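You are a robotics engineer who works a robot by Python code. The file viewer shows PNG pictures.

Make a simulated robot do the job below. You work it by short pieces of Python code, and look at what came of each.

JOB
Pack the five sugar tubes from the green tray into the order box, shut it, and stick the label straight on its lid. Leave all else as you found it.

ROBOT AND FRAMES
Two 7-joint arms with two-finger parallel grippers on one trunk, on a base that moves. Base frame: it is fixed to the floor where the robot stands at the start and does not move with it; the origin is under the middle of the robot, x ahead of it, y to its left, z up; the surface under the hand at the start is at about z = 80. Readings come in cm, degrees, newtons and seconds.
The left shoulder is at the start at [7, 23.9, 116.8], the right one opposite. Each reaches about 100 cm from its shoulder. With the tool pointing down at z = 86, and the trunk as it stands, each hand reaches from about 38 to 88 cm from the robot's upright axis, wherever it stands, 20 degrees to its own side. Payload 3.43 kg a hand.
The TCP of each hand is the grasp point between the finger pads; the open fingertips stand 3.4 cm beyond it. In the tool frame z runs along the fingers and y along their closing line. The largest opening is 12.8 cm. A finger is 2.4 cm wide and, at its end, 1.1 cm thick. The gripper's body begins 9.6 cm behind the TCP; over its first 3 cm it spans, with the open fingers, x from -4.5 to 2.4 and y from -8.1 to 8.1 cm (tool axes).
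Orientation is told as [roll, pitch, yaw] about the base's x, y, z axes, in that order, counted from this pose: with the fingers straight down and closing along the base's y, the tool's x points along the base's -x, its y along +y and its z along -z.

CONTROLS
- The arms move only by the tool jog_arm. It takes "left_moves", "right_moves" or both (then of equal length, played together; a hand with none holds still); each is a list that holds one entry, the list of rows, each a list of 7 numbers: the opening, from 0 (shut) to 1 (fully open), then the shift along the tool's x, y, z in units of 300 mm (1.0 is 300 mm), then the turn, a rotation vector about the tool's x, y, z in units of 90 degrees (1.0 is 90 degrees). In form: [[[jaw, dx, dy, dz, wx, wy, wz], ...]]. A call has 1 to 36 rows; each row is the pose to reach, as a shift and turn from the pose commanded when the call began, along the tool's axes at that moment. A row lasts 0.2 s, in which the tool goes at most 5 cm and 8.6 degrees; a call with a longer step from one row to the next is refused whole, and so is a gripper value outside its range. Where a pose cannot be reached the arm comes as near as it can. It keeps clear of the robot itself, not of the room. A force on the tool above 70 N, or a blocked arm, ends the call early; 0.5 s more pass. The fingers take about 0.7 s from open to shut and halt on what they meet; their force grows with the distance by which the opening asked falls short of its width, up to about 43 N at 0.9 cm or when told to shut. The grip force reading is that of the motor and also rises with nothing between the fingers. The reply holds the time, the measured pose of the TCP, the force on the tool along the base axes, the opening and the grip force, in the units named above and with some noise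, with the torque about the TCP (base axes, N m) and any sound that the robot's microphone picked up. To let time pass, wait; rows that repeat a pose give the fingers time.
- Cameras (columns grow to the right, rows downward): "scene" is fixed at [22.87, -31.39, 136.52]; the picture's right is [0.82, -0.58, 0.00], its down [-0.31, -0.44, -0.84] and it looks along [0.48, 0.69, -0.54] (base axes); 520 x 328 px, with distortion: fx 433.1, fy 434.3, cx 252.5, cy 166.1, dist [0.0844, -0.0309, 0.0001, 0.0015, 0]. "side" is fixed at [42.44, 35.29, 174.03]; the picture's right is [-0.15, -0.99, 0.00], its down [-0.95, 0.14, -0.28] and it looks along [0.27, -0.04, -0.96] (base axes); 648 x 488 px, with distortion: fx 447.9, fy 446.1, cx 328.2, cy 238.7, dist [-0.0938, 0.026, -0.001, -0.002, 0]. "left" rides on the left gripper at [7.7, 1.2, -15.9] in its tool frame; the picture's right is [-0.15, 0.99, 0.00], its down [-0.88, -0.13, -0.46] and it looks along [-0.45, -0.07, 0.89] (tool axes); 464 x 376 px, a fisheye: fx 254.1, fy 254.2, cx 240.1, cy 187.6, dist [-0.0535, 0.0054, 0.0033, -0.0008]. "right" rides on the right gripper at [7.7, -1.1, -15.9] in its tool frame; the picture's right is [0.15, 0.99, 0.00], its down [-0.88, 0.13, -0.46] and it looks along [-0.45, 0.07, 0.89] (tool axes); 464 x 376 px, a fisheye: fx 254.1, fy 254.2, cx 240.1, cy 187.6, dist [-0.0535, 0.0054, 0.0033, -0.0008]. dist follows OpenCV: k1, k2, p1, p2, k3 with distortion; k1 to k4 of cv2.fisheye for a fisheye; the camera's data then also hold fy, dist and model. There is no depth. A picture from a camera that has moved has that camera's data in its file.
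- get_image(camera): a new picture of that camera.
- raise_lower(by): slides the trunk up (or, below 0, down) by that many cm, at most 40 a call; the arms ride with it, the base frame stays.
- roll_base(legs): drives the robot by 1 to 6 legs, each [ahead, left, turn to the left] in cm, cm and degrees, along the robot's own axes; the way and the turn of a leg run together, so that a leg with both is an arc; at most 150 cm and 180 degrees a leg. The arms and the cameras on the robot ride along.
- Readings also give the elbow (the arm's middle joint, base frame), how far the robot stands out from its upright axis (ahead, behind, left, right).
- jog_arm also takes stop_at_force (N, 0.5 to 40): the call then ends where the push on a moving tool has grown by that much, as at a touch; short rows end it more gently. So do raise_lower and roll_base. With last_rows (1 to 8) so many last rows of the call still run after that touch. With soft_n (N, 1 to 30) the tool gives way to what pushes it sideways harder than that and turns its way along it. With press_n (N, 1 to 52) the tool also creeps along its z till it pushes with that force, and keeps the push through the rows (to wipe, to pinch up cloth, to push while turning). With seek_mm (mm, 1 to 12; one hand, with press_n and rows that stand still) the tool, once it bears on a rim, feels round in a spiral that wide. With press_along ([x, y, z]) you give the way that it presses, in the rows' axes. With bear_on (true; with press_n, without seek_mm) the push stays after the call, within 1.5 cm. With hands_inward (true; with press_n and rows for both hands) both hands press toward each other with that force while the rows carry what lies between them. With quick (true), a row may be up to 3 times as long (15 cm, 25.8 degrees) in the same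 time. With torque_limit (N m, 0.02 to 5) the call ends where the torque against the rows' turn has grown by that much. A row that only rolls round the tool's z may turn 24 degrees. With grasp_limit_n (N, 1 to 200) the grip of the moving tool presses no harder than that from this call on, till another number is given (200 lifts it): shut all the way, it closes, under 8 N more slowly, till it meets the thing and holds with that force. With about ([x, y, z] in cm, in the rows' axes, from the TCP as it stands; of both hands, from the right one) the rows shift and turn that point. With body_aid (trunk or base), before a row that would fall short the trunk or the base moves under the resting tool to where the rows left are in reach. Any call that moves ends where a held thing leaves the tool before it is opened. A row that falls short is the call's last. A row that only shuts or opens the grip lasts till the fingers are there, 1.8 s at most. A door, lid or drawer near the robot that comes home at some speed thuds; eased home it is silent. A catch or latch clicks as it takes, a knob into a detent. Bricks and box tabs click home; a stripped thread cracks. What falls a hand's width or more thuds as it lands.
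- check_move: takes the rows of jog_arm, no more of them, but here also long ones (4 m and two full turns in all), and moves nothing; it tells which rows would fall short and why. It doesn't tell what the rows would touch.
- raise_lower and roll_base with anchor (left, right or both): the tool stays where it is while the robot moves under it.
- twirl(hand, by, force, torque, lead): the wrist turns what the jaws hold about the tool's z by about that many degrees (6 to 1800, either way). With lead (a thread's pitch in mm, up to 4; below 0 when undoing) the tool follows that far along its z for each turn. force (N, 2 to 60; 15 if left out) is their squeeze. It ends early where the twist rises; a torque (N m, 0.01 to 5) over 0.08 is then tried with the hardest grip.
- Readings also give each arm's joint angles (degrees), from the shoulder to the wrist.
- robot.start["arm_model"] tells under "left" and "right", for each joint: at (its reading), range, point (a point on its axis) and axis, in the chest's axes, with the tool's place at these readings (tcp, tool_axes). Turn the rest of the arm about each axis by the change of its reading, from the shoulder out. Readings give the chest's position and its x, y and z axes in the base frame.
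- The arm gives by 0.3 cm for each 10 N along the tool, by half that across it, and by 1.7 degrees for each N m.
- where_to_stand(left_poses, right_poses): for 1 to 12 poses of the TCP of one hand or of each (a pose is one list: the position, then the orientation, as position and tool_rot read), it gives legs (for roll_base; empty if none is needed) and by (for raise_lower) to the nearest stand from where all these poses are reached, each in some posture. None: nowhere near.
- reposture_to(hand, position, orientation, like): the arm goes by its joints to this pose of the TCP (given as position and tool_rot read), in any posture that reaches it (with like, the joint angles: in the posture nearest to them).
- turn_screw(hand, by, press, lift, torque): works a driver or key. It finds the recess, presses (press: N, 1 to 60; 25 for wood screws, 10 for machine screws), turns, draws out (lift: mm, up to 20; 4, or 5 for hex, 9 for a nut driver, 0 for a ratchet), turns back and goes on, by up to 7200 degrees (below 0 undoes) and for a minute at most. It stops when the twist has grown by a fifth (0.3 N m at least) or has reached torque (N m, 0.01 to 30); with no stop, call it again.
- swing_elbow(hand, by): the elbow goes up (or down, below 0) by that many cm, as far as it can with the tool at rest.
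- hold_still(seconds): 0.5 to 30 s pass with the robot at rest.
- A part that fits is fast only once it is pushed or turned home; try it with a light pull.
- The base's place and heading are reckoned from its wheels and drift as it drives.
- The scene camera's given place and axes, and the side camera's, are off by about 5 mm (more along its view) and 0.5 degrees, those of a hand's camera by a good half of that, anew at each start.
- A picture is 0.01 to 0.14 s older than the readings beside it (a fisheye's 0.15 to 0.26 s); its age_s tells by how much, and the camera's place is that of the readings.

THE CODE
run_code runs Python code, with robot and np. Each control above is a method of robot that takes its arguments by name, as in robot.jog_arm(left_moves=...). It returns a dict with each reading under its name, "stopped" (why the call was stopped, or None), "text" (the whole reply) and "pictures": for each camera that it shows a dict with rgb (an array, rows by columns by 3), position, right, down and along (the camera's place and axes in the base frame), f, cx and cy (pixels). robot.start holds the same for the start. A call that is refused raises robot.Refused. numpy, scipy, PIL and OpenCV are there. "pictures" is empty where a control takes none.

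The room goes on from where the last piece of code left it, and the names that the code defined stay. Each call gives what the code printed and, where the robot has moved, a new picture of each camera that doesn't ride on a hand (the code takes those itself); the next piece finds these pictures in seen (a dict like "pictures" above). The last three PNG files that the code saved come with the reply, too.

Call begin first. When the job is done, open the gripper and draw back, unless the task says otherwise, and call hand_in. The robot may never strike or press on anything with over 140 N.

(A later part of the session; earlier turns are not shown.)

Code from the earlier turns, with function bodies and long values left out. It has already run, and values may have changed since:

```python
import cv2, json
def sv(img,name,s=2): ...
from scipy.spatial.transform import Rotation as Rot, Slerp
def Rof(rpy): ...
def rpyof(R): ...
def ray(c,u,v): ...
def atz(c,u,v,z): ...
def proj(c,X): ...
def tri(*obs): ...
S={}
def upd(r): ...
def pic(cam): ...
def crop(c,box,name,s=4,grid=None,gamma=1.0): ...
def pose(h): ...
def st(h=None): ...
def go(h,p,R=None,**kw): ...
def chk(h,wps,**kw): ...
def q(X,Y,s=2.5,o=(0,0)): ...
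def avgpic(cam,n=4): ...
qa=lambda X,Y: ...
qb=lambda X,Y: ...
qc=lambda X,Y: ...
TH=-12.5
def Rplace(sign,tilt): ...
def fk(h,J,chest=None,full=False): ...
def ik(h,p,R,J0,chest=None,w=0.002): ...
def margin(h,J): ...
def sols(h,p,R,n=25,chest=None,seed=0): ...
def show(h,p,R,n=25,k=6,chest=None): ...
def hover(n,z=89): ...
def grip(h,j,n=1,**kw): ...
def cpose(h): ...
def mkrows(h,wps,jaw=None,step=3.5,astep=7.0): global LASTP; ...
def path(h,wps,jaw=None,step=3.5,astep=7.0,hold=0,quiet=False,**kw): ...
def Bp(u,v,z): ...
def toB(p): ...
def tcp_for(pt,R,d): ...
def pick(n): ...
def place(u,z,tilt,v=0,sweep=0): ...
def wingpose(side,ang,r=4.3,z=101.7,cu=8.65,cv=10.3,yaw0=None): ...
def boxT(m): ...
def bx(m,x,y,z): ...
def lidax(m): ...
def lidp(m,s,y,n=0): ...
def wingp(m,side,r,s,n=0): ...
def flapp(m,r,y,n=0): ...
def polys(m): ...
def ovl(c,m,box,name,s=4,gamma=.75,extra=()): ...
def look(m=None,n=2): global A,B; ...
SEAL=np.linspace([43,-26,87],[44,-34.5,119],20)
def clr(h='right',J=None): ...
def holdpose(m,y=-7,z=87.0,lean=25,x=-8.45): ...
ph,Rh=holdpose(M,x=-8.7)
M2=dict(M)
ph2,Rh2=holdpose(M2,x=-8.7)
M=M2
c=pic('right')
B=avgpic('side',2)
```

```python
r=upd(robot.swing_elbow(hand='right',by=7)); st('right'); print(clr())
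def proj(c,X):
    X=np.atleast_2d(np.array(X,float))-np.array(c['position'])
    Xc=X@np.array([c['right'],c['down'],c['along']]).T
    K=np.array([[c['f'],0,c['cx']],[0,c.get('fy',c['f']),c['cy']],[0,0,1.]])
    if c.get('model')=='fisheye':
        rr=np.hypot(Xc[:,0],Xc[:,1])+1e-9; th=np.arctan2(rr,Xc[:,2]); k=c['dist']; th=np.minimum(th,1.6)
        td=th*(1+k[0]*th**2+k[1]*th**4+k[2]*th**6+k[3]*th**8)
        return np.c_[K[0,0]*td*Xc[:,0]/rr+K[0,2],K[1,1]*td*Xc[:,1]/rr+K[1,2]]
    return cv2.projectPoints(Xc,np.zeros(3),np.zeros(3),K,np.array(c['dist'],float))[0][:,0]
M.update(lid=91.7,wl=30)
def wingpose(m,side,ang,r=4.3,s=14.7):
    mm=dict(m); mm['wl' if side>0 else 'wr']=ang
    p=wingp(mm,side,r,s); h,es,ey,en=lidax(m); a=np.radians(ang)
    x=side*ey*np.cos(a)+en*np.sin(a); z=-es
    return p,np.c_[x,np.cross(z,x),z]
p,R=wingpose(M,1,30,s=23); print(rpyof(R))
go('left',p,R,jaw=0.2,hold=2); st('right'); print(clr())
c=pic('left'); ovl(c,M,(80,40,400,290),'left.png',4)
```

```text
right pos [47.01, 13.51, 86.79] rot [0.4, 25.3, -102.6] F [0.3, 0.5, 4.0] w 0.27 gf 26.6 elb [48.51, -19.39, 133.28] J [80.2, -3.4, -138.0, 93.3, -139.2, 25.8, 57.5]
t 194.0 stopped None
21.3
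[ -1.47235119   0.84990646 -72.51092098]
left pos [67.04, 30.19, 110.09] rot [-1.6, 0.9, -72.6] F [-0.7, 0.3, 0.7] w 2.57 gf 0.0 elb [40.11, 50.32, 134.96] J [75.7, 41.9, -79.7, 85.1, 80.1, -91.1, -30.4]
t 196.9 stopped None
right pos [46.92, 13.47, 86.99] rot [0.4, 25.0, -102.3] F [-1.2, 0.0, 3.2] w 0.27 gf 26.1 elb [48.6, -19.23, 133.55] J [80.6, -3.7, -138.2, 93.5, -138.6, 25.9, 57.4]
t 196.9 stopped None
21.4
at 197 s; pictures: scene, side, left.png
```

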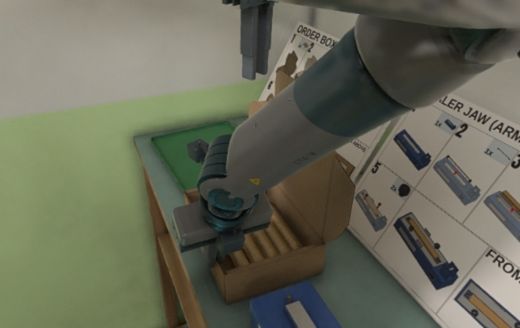

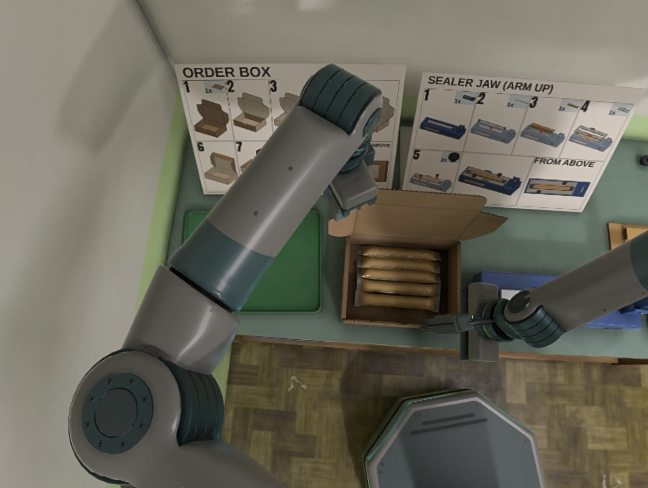

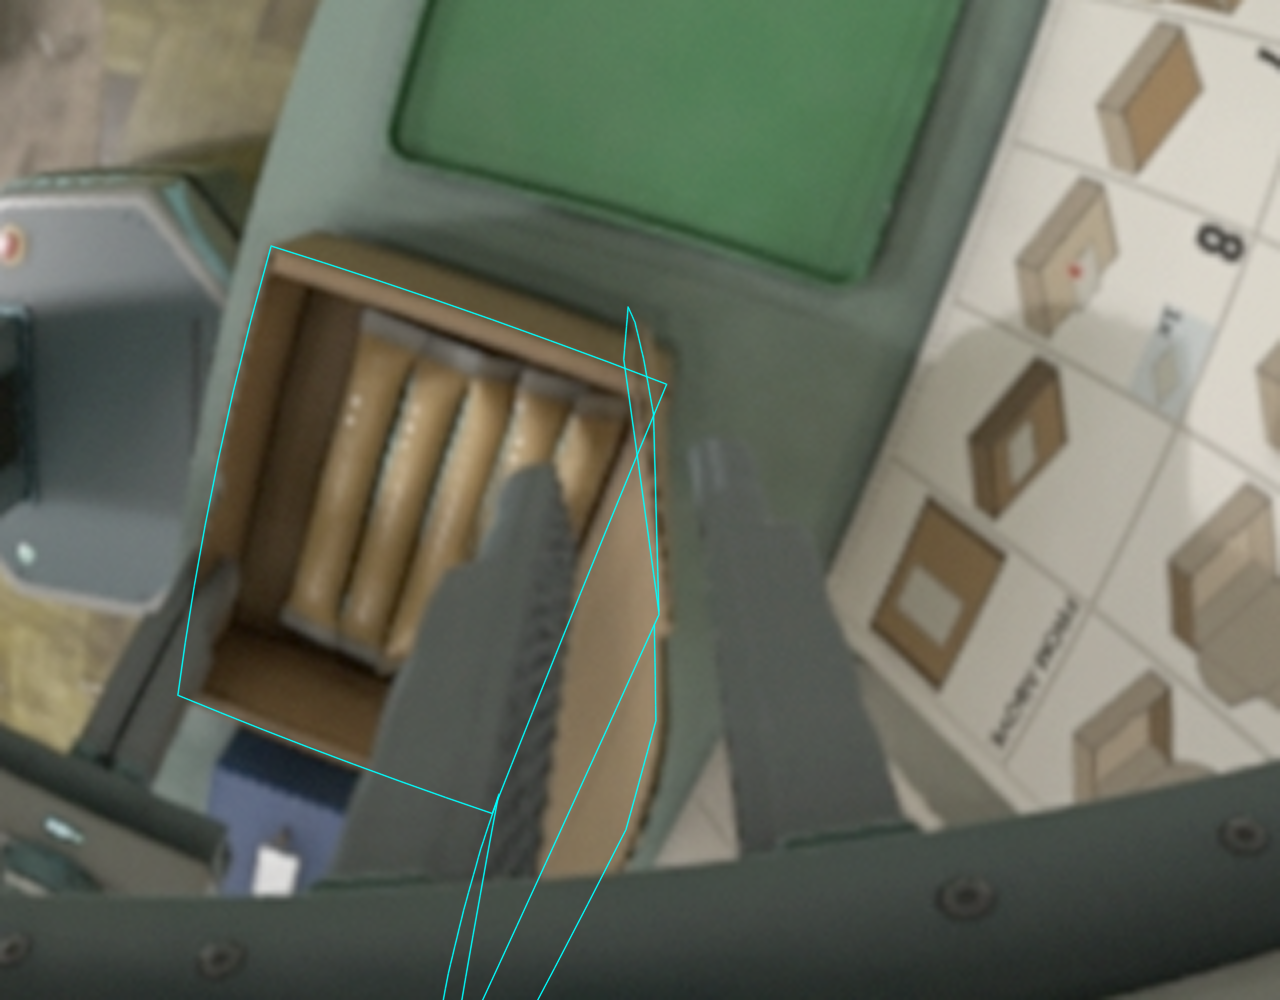

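```python
M.update(lid=92,wl=28)
go('left',*wingpose(M,1,28),step=1.0,stop_at_force=3)
grip('left',0.04,n=2)
for a0,a1 in((28,58),(58,88),(88,118)):
    path('left',[wingpose(M,1,a) for a in np.arange(a0+5,a1+1,5)],hold=3,quiet=True); print(a1,S['left_ft_torque'],S['left_wrist_force'],S['right_ft_torque'])
c=pic('left'); mm=dict(M,wl=118); ovl(c,mm,(80,40,400,290),'a.png',3)
path('left',[wingpose(M,1,a) for a in np.arange(113,87,-5)],hold=3,quiet=True); print(S['left_ft_torque'])
grip('left',0.22,n=2)
go('left',*wingpose(M,1,88,s=23),step=1.5,hold=2)
M['wl']=85
c=pic('left'); ovl(c,M,(80,40,400,290),'left.png',4); print(clr())
```

```text
left pos [66.81, 30.22, 102.0] rot [-1.5, 1.2, -74.3] F [0.6, 0.3, -0.4] w 2.57 gf 0.1 elb [39.74, 49.19, 130.81] J [69.2, 40.2, -81.1, 81.3, 75.5, -84.8, -33.6]
t 200.6 stopped None
left pos [66.85, 30.21, 101.97] rot [-1.8, 1.0, -74.6] F [0.6, 1.1, -0.4] w 0.52 gf 0.1 elb [39.81, 49.12, 130.78] J [69.2, 40.1, -81.0, 80.9, 75.7, -84.8, -34.2]
t 202.2 stopped None
58 [0.04, -0.04, -0.03] [2.6, 1.6, 0.5] [0.02, -0.12, 0.01]
88 [0.05, -0.05, -0.04] [2.2, 2.1, -0.6] [0.07, -0.14, -0.02]
118 [0.02, 0.02, -0.02] [0.9, 2.6, 0.0] [-0.07, -0.11, -0.13]
[0.03, -0.02, 0.01]
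left pos [63.72, 27.56, 101.94] rot [-0.3, 1.9, -14.4] F [-0.1, 0.2, -0.9] w 2.81 gf 0.1 elb [38.47, 49.72, 129.28] J [65.7, 40.9, -77.2, 89.0, 72.9, -87.5, 32.4]
t 210.6 stopped None
left pos [64.2, 27.52, 110.43] rot [-0.3, 1.9, -14.4] F [-0.2, -0.5, -0.4] w 2.81 gf 0.0 elb [39.36, 50.23, 133.15] J [71.8, 41.8, -75.0, 92.0, 77.6, -94.3, 33.9]
t 212.3 stopped None
21.6
at 212 s; pictures: scene, side, a.png, left.png
```

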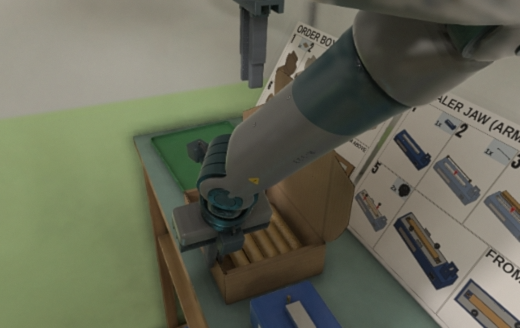

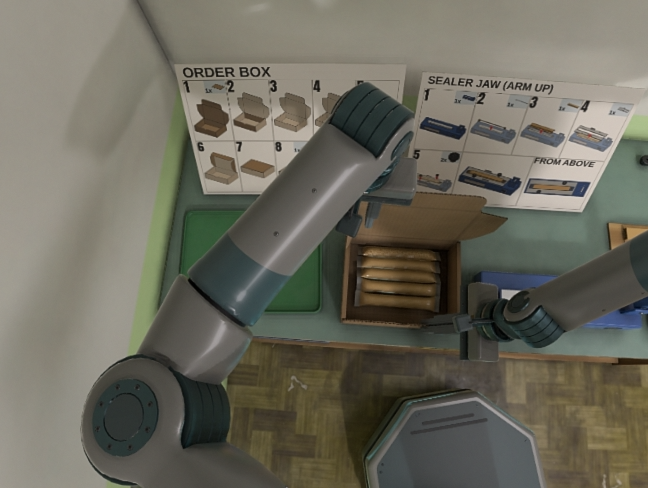

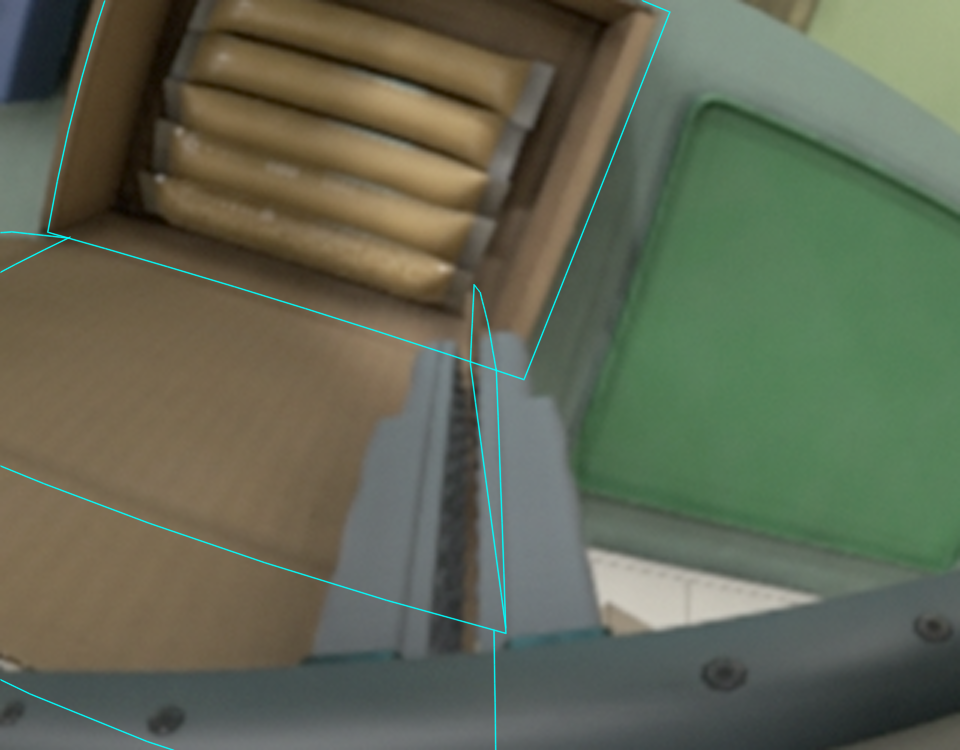

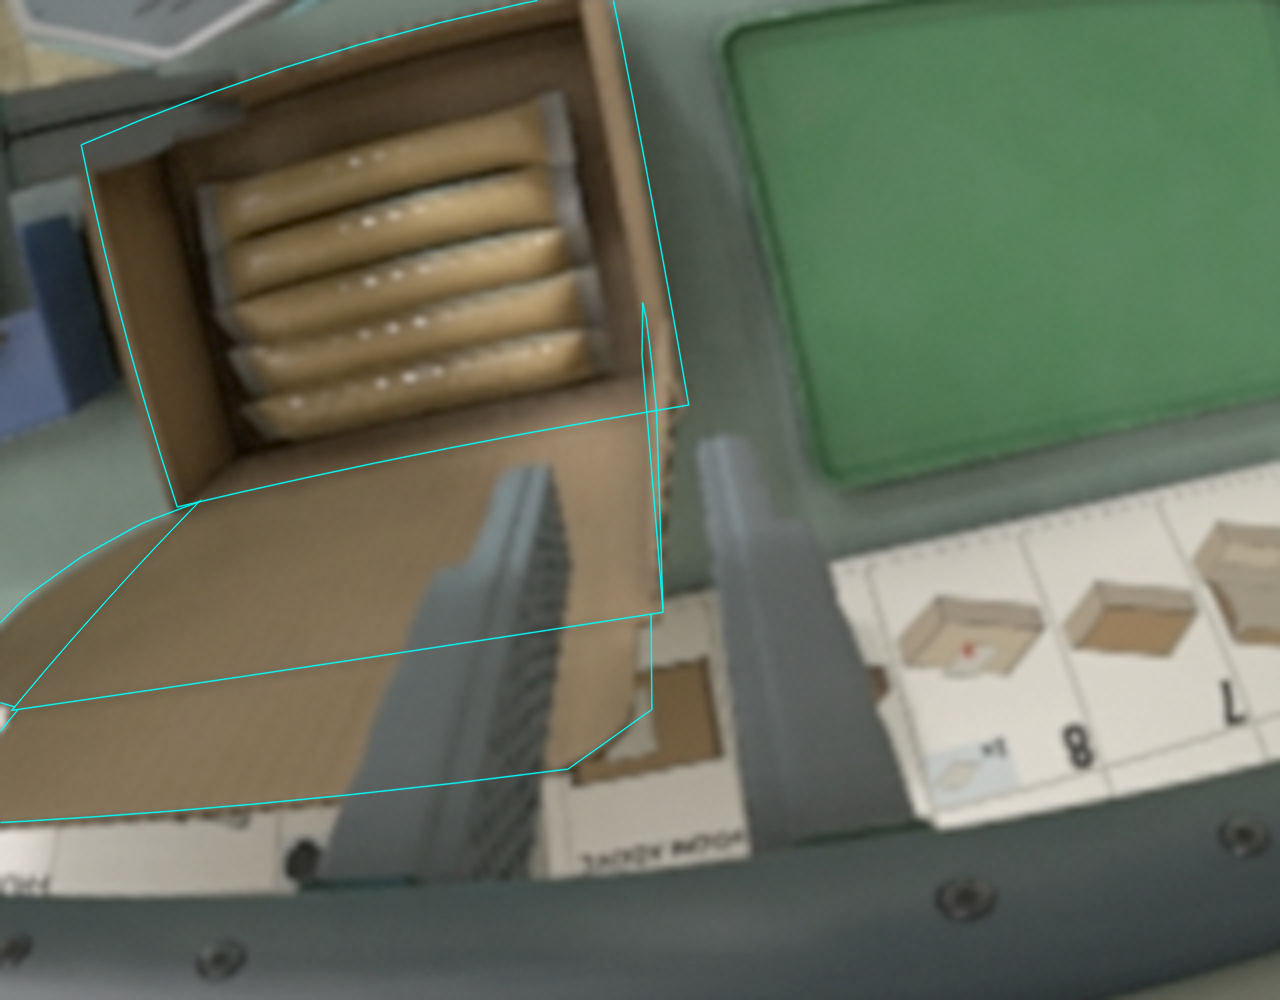

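```python
qd=lambda X,Y:q(X,Y,4,(80,40))
a=toB(atz(c,*qd(655,612),103.7));b=toB(atz(c,*qd(678,385),101.5)); print(a,b,np.degrees(np.arctan2(a[0]-b[0],b[1]-a[1])))
M['v']=0.35
def crease(side,cur,to,back,h='left'):
    go(h,*wingpose(M,side,cur,s=23),jaw=0.22,quiet=True)
    go(h,*wingpose(M,side,cur),step=1.0,stop_at_force=3,quiet=True); assert S['stopped'] is None
    grip(h,0.04,n=2)
    n=int(np.ceil((to-cur)/5))
    path(h,[wingpose(M,side,a) for a in np.linspace(cur,to,n+1)[1:]],hold=3,quiet=True); print(to,S[h+'_ft_torque'],S[h+'_wrist_force'],S['stopped'])
    n=int(np.ceil((to-back)/6))
    path(h,[wingpose(M,side,a) for a in np.linspace(to,back,n+1)[1:]],hold=1,quiet=True)
    grip(h,0.22,n=2)
    go(h,*wingpose(M,side,back,s=23),step=1.5,hold=2)
crease(1,76,132,90)
M['wl']=88
c=pic('left'); ovl(c,None,(80,40,400,290),'left.png',4); print(clr())
```

```text
[  9.31  10.58 103.7 ] [  4.21  12.07 101.5 ] 73.71391449264434
left pos [63.91, 28.15, 101.91] rot [-0.5, 1.9, -26.5] F [-0.5, 0.6, 0.1] w 0.4 gf 0.1 elb [38.65, 49.87, 129.31] J [65.4, 41.1, -77.0, 88.4, 72.5, -87.4, 19.3]
t 218.6 stopped None
132 [0.02, 0.04, -0.02] [0.1, 0.9, -1.1] None
left pos [63.79, 26.98, 101.84] rot [0.4, 2.1, -12.5] F [0.1, -0.5, -0.1] w 2.79 gf 0.0 elb [38.94, 48.97, 128.72] J [65.0, 40.0, -76.5, 88.9, 71.8, -88.4, 34.7]
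t 224.8 stopped None
left pos [63.98, 27.09, 110.18] rot [0.4, 2.0, -12.5] F [-0.2, -0.5, 0.2] w 2.79 gf 0.0 elb [39.61, 49.97, 132.59] J [72.0, 41.5, -74.7, 93.1, 77.5, -95.5, 36.9]
t 226.5 stopped None
21.7
at 227 s; pictures: scene, side, left.png
```

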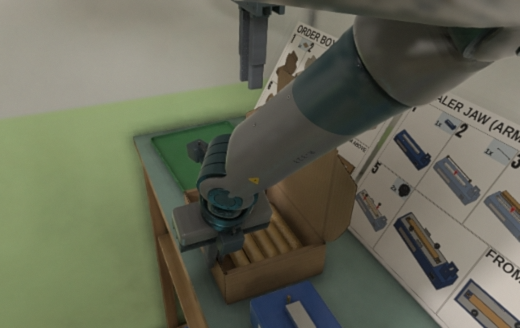

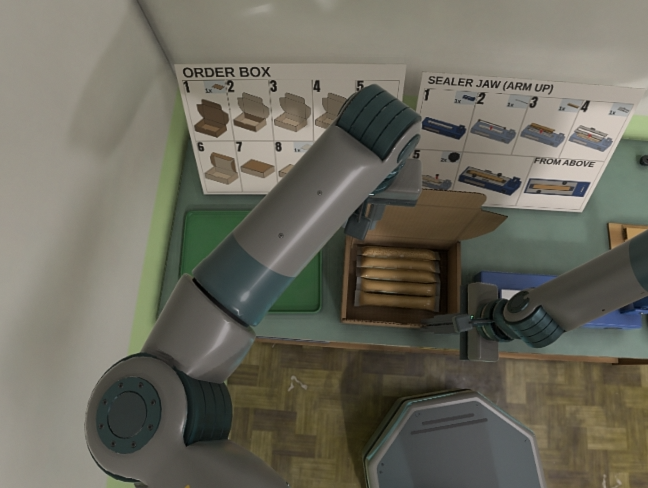

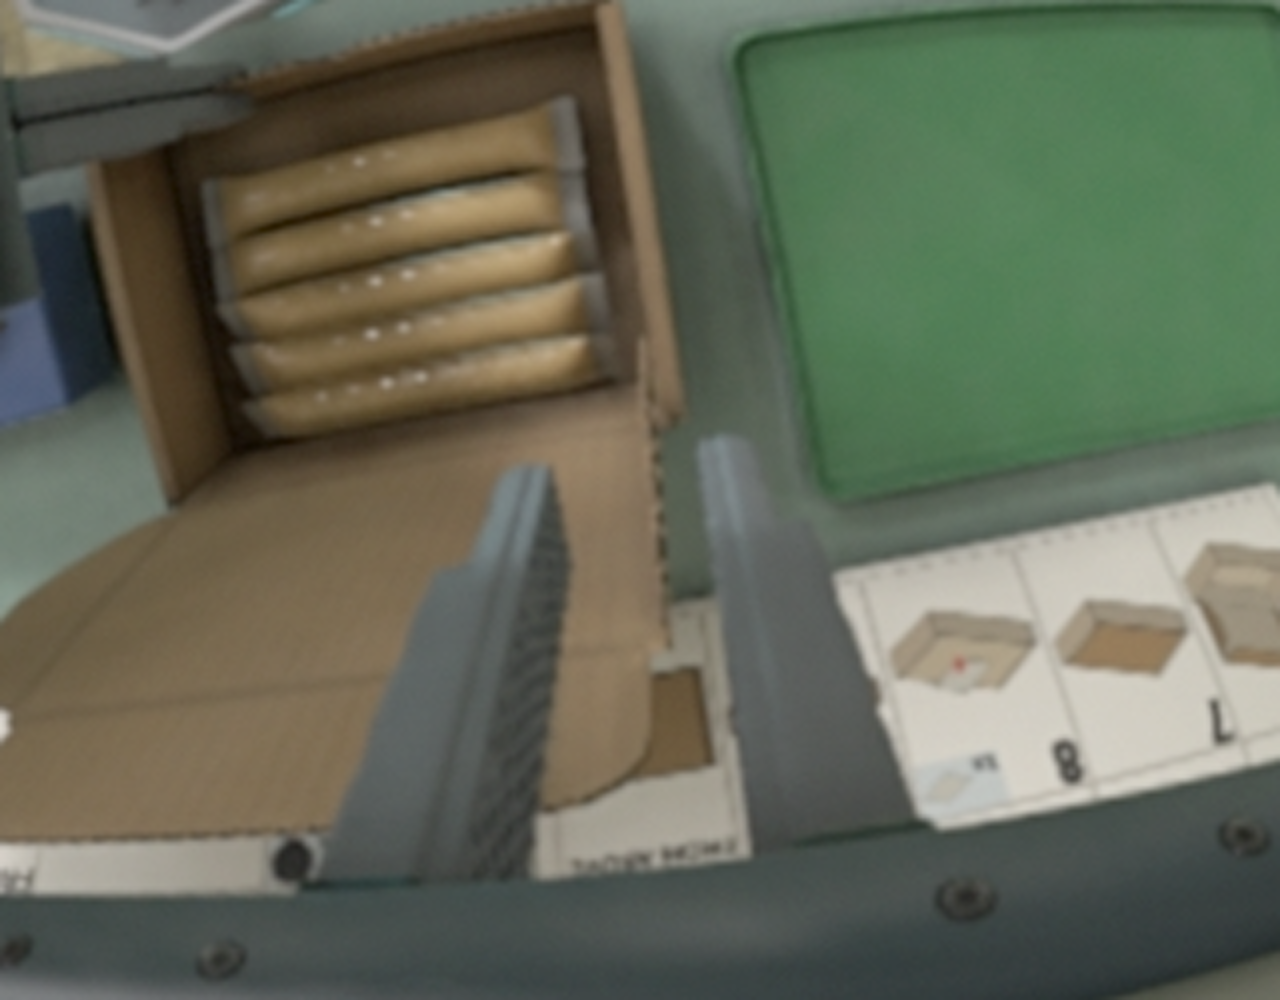

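```python
a=toB(atz(c,*qd(664,632),103.4));b=toB(atz(c,*qd(651,420),101.6)); print(a,b,np.degrees(np.arctan2(a[0]-b[0],b[1]-a[1])))
print('flap root',toB(atz(c,*qd(651,654),104.0)),'wall inner',toB(atz(c,*qd(640,260),87.1)),'outer',toB(atz(c,*qd(664,260),87.1)),toB(atz(c,*qd(600,30),87.1)),toB(atz(c,*qd(626,30),87.1)),'BL',toB(atz(c,*qd(684,416),87.1)),'BR',toB(atz(c,*qd(166,505),87.1)))
M.update(lid=94,wl=86)
ovl(c,M,(160,80,300,260),'left.png',7)
B=avgpic('side',2); ovl(B,M,(315,180,520,340),'b.png',6)
```

```text
[  9.75  10.49 103.4 ] [  4.69  10.9  101.6 ] 85.36757694345869
flap root [ 10.    10.12 104.  ] wall inner [ 2.2  10.99 87.1 ] outer [ 2.33 11.9  87.1 ] [-7.13 10.84 87.1 ] [-6.98 11.8  87.1 ] BL [ 8.71 11.81 87.1 ] BR [  8.76 -11.47  87.1 ]
at 227 s; pictures: left.png, b.png
```

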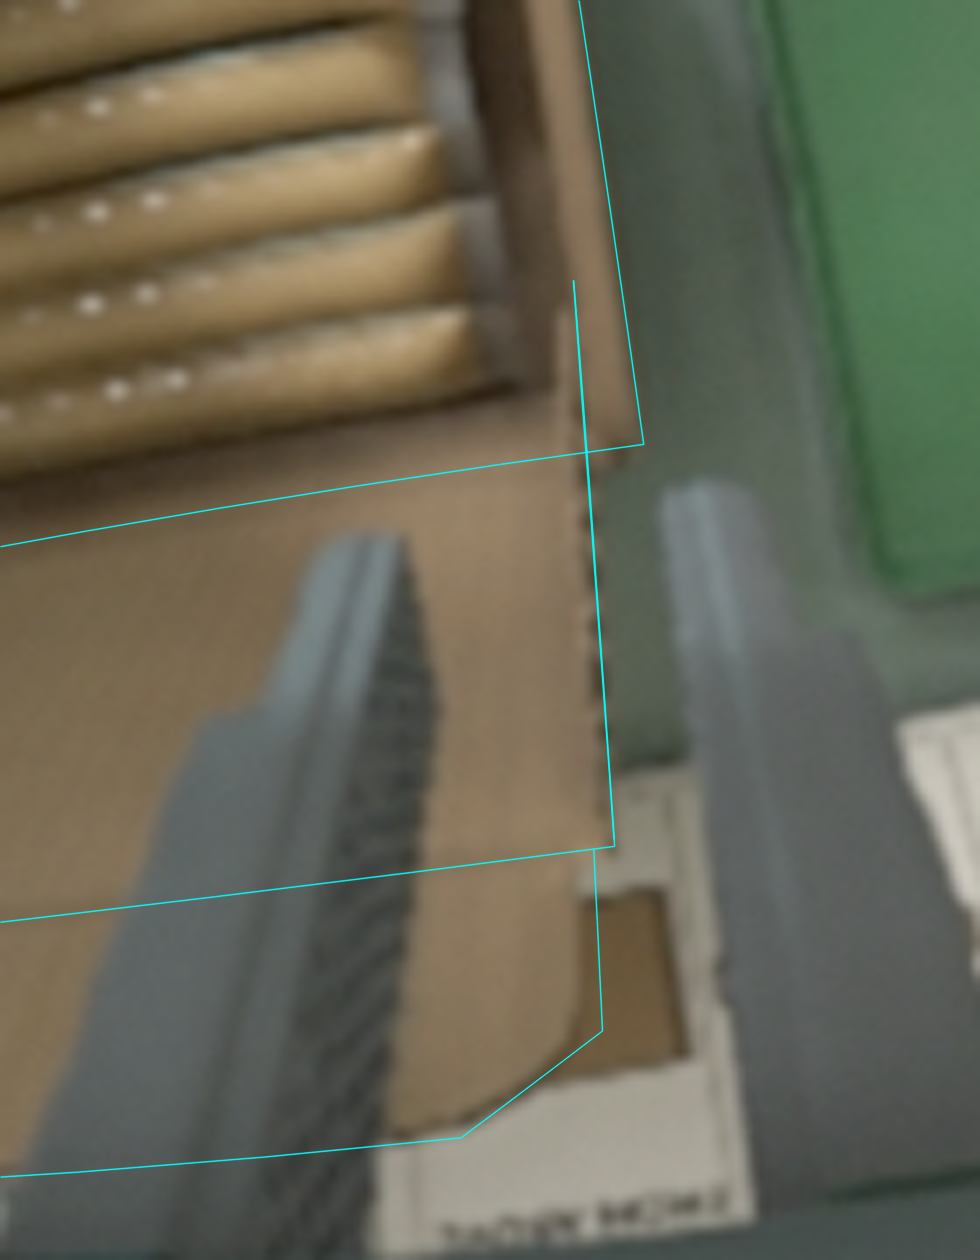

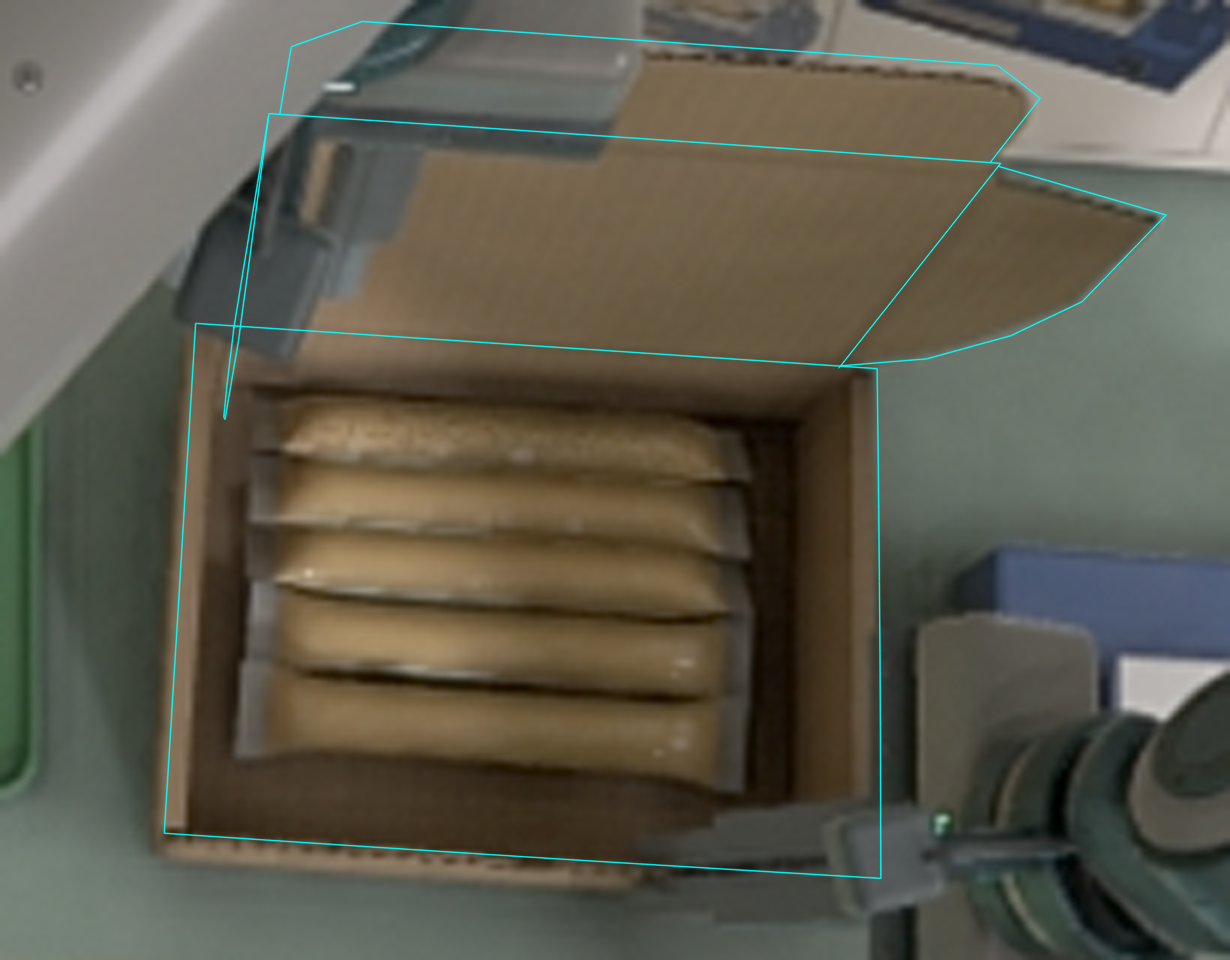

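```python
M.update(lid=93.3,wl=86,v=0.3)
crease(1,86,135.5,92)
c=pic('left'); ovl(c,None,(80,40,400,290),'left.png',4); print(clr())
pR,RR=wingpose(M,-1,0,s=28); print(pR,rpyof(RR))
chk('left',[wingpose(M,1,92,s=29),(pR,RR),wingpose(M,-1,0),wingpose(M,-1,45),wingpose(M,-1,90),wingpose(M,-1,135)])
```

```text
left pos [63.94, 27.4, 101.89] rot [-0.5, 3.1, -16.3] F [-0.3, 1.4, 1.8] w 0.41 gf 0.3 elb [39.42, 48.94, 128.93] J [66.1, 39.9, -77.3, 87.4, 73.7, -88.6, 29.7]
t 233.2 stopped None
135.5 [0.01, 0.05, -0.02] [-0.6, 1.2, 0.2] None
left pos [64.03, 26.92, 102.12] rot [0.1, 3.3, -10.2] F [0.2, 0.4, 0.4] w 2.82 gf 0.1 elb [39.61, 48.96, 128.9] J [66.0, 39.3, -76.8, 87.4, 73.4, -89.4, 36.0]
t 239.0 stopped None
left pos [64.32, 26.58, 110.24] rot [0.1, 3.3, -10.2] F [-0.3, -0.2, 0.1] w 2.82 gf 0.0 elb [40.4, 49.12, 133.08] J [72.3, 40.3, -75.0, 90.9, 78.3, -96.0, 38.2]
t 240.7 stopped None
21.8
[ 63.54168555   1.66011292 115.05357087] [ 3.3  0.  77.5]
every row is in reach
at 241 s; pictures: scene, side, left.png
```

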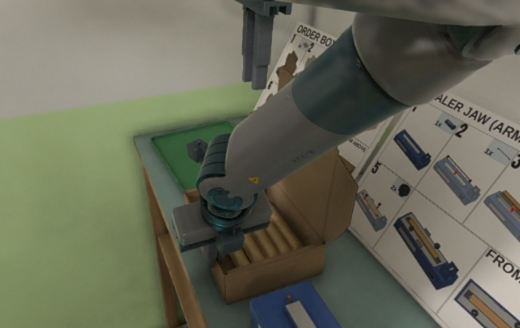

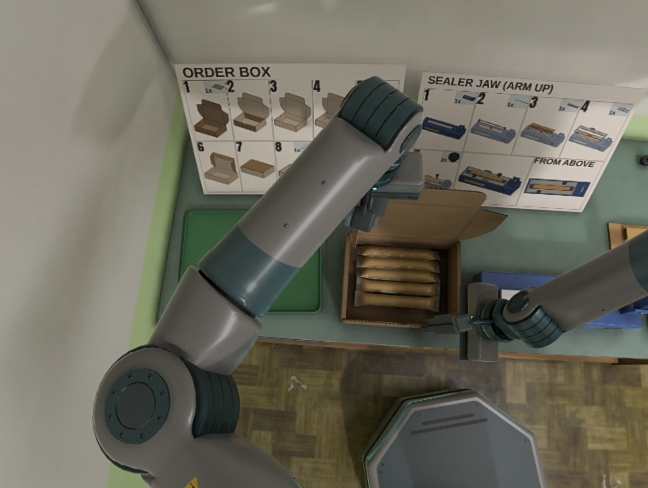

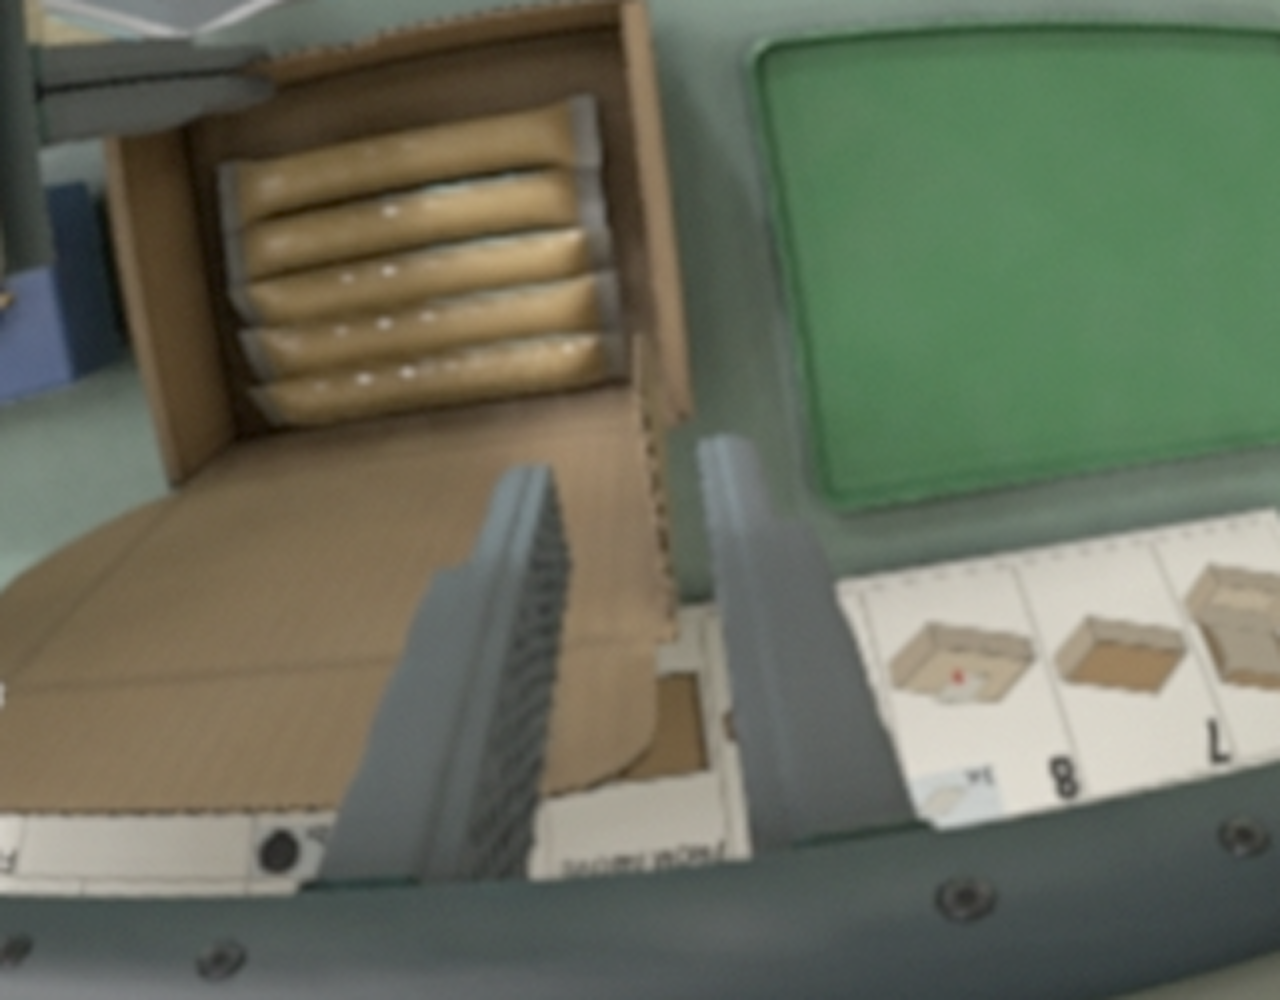

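```python
a=toB(atz(c,*qd(672,622),103.4));b=toB(atz(c,*qd(648,410),101.6)); print(a,b,np.degrees(np.arctan2(a[0]-b[0],b[1]-a[1])))
M.update(wl=90,lid=93.6)
path('left',[wingpose(M,1,92,s=29),wingpose(M,-1,0,s=29),wingpose(M,-1,0,s=23)],step=2.5,astep=6,hold=2)
c=pic('left'); ovl(c,M,(80,40,400,290),'left.png',4); print(clr())
```

```text
[  9.81  10.59 103.4 ] [  4.71  10.53 101.6 ] 90.67403689798452
left pos [63.3, 1.71, 109.88] rot [3.7, -0.4, 77.4] F [-1.0, 0.8, -0.4] w 2.82 gf 0.1 elb [48.07, 30.44, 131.32] J [73.8, 13.2, -77.9, 82.2, 75.8, -98.1, 144.3]
t 245.5 stopped None
21.7
at 245 s; pictures: scene, side, left.png
```

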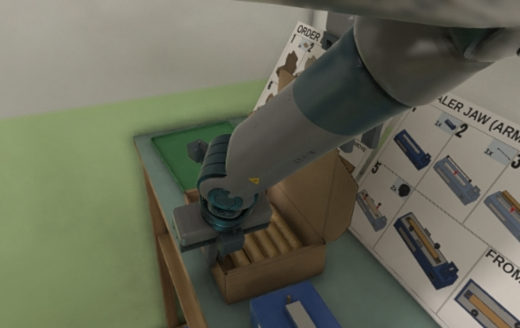

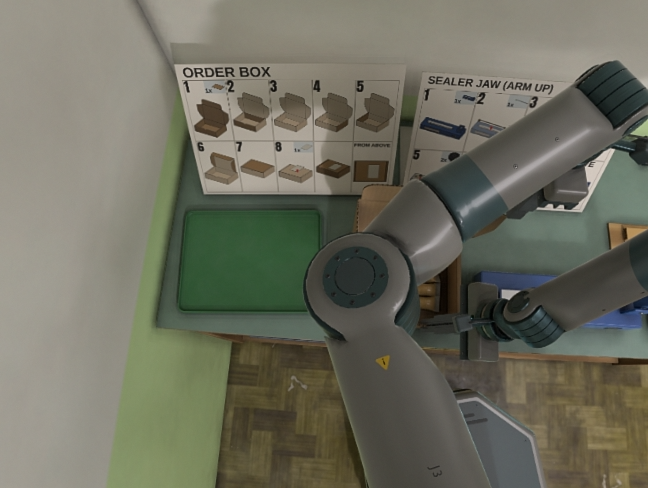

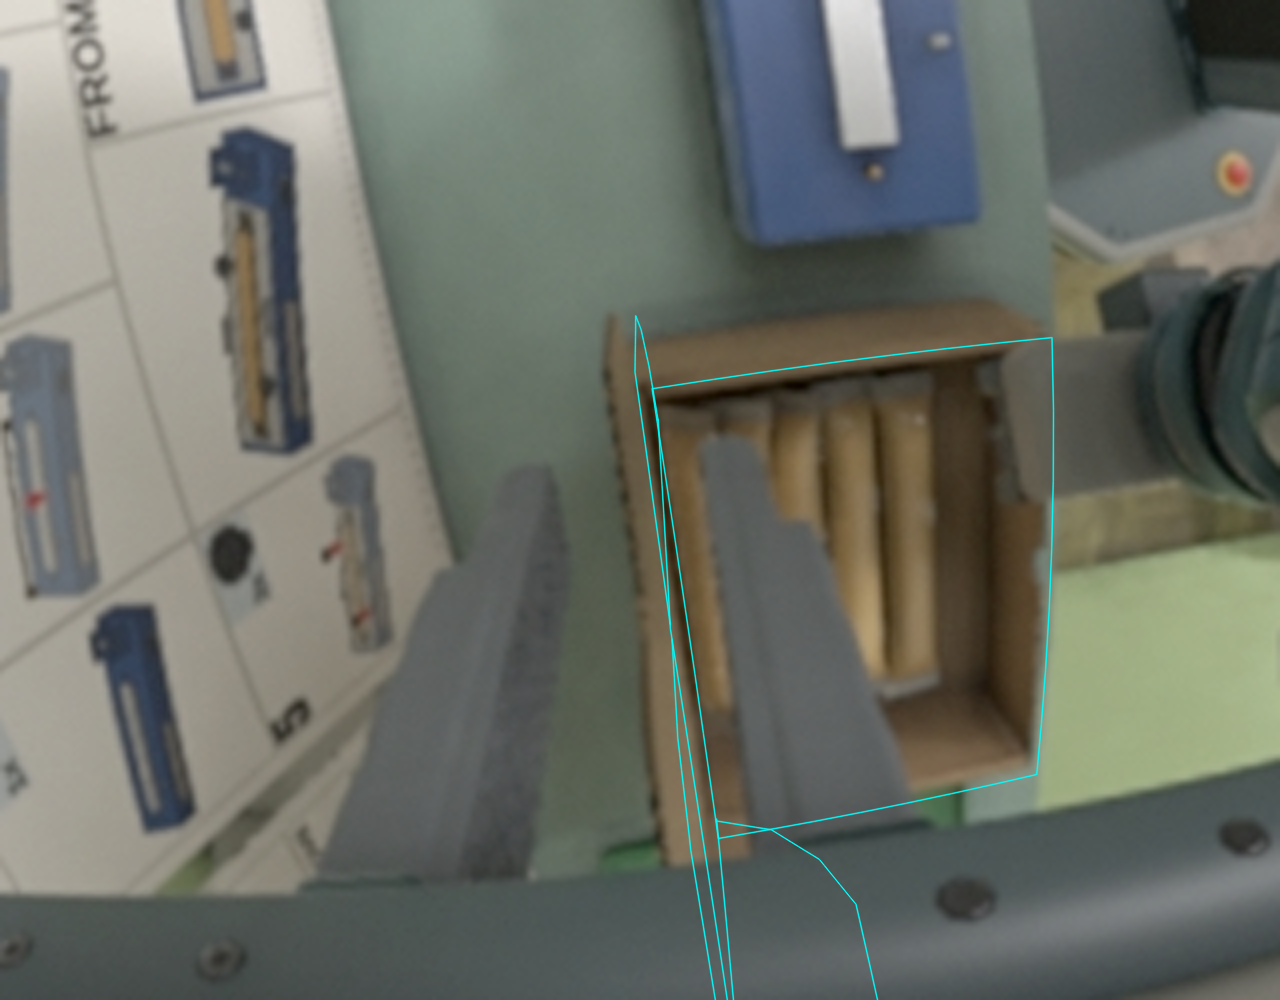

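```python
M.update(lid=94.6)
crease(-1,0,134,91)
M['wr']=89
c=pic('left'); ovl(c,None,(80,40,400,290),'left.png',4); print(clr())
```

```text
left pos [63.13, 1.85, 101.77] rot [4.6, 0.3, 77.4] F [-0.3, -0.1, 0.6] w 0.62 gf 0.0 elb [46.53, 29.76, 127.17] J [67.9, 12.6, -80.5, 77.5, 71.4, -92.1, 140.8]
t 251.9 stopped None
134 [0.02, 0.02, 0.06] [-1.6, -2.1, 1.4] None
left pos [59.77, 7.14, 102.1] rot [-0.1, 4.4, -13.5] F [-0.4, 1.2, 0.1] w 2.85 gf 0.1 elb [45.79, 36.52, 130.08] J [71.9, 21.5, -88.7, 89.7, 76.5, -87.0, 54.9]
t 261.4 stopped None
left pos [60.86, 6.93, 110.35] rot [-0.1, 4.4, -13.5] F [-0.8, 0.1, -0.5] w 2.85 gf 0.0 elb [46.91, 36.55, 134.38] J [77.5, 21.8, -84.6, 91.8, 81.9, -93.4, 55.9]
t 263.1 stopped None
21.7
at 263 s; pictures: scene, side, left.png
```

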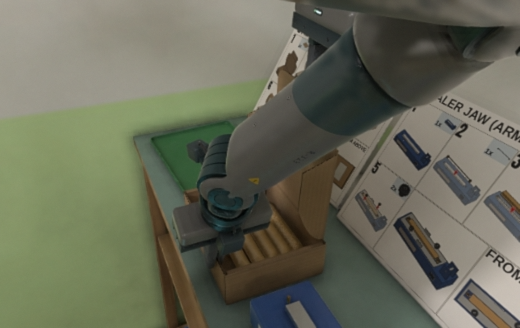

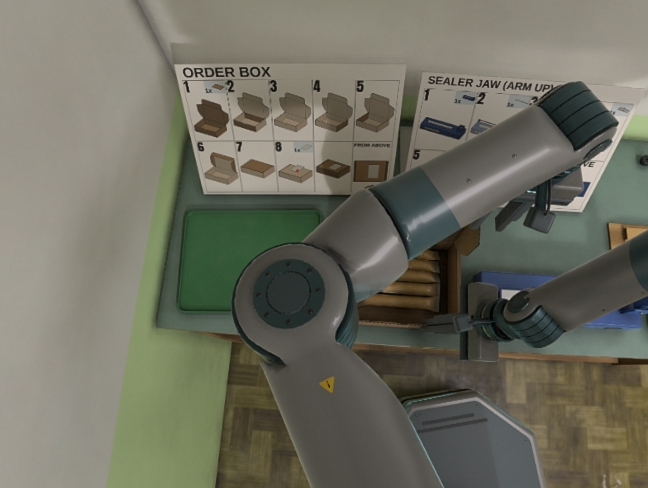

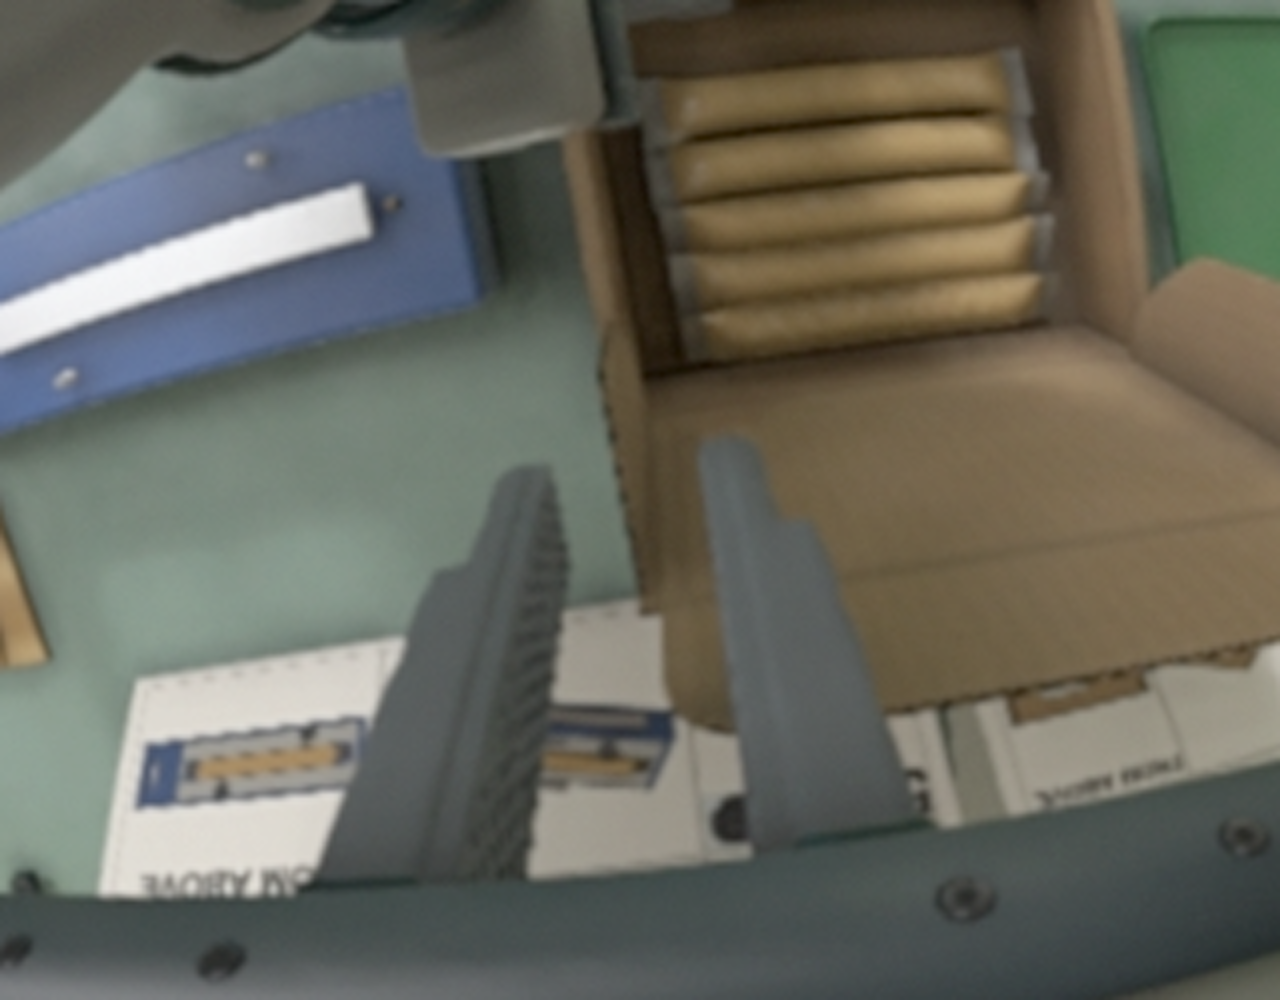

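```python
a=toB(atz(c,*qd(642,596),103.4));b=toB(atz(c,*qd(602,368),101.6)); print(a,b,np.degrees(np.arctan2(a[0]-b[0],-(b[1]-a[1]))))
print('flap root',toB(atz(c,*qd(662,612),104.0)),'wall inner',toB(atz(c,*qd(613,200),87.1)),toB(atz(c,*qd(578,200),87.1)))
path('left',[wingpose(M,-1,91,s=29),(Bp(0,12,118),[0,0,TH]),(Bp(-3,26,116),[0,0,TH-70])],step=2.5,hold=1)
M.update(lid=94)
B=avgpic('side',2); ovl(B,M,(315,180,520,340),'b.png',6)
c=pic('left'); ovl(c,M,(80,40,400,290),'left.png',4); print(clr())
```

```text
[  9.49 -10.31 103.4 ] [  4.01 -10.42 101.6 ] 88.8500566664463
flap root [  9.74  -9.85 104.  ] wall inner [ -0.11 -10.03  87.1 ] [ -0.35 -11.35  87.1 ]
left pos [59.57, 43.73, 116.17] rot [0.0, -0.1, -82.4] F [-0.3, -0.8, 0.3] w 2.85 gf 0.1 elb [29.51, 60.4, 139.41] J [79.6, 62.2, -80.2, 97.8, 85.2, -91.0, -47.2]
t 269.1 stopped None
21.9
at 269 s; pictures: scene, side, b.png, left.png
```

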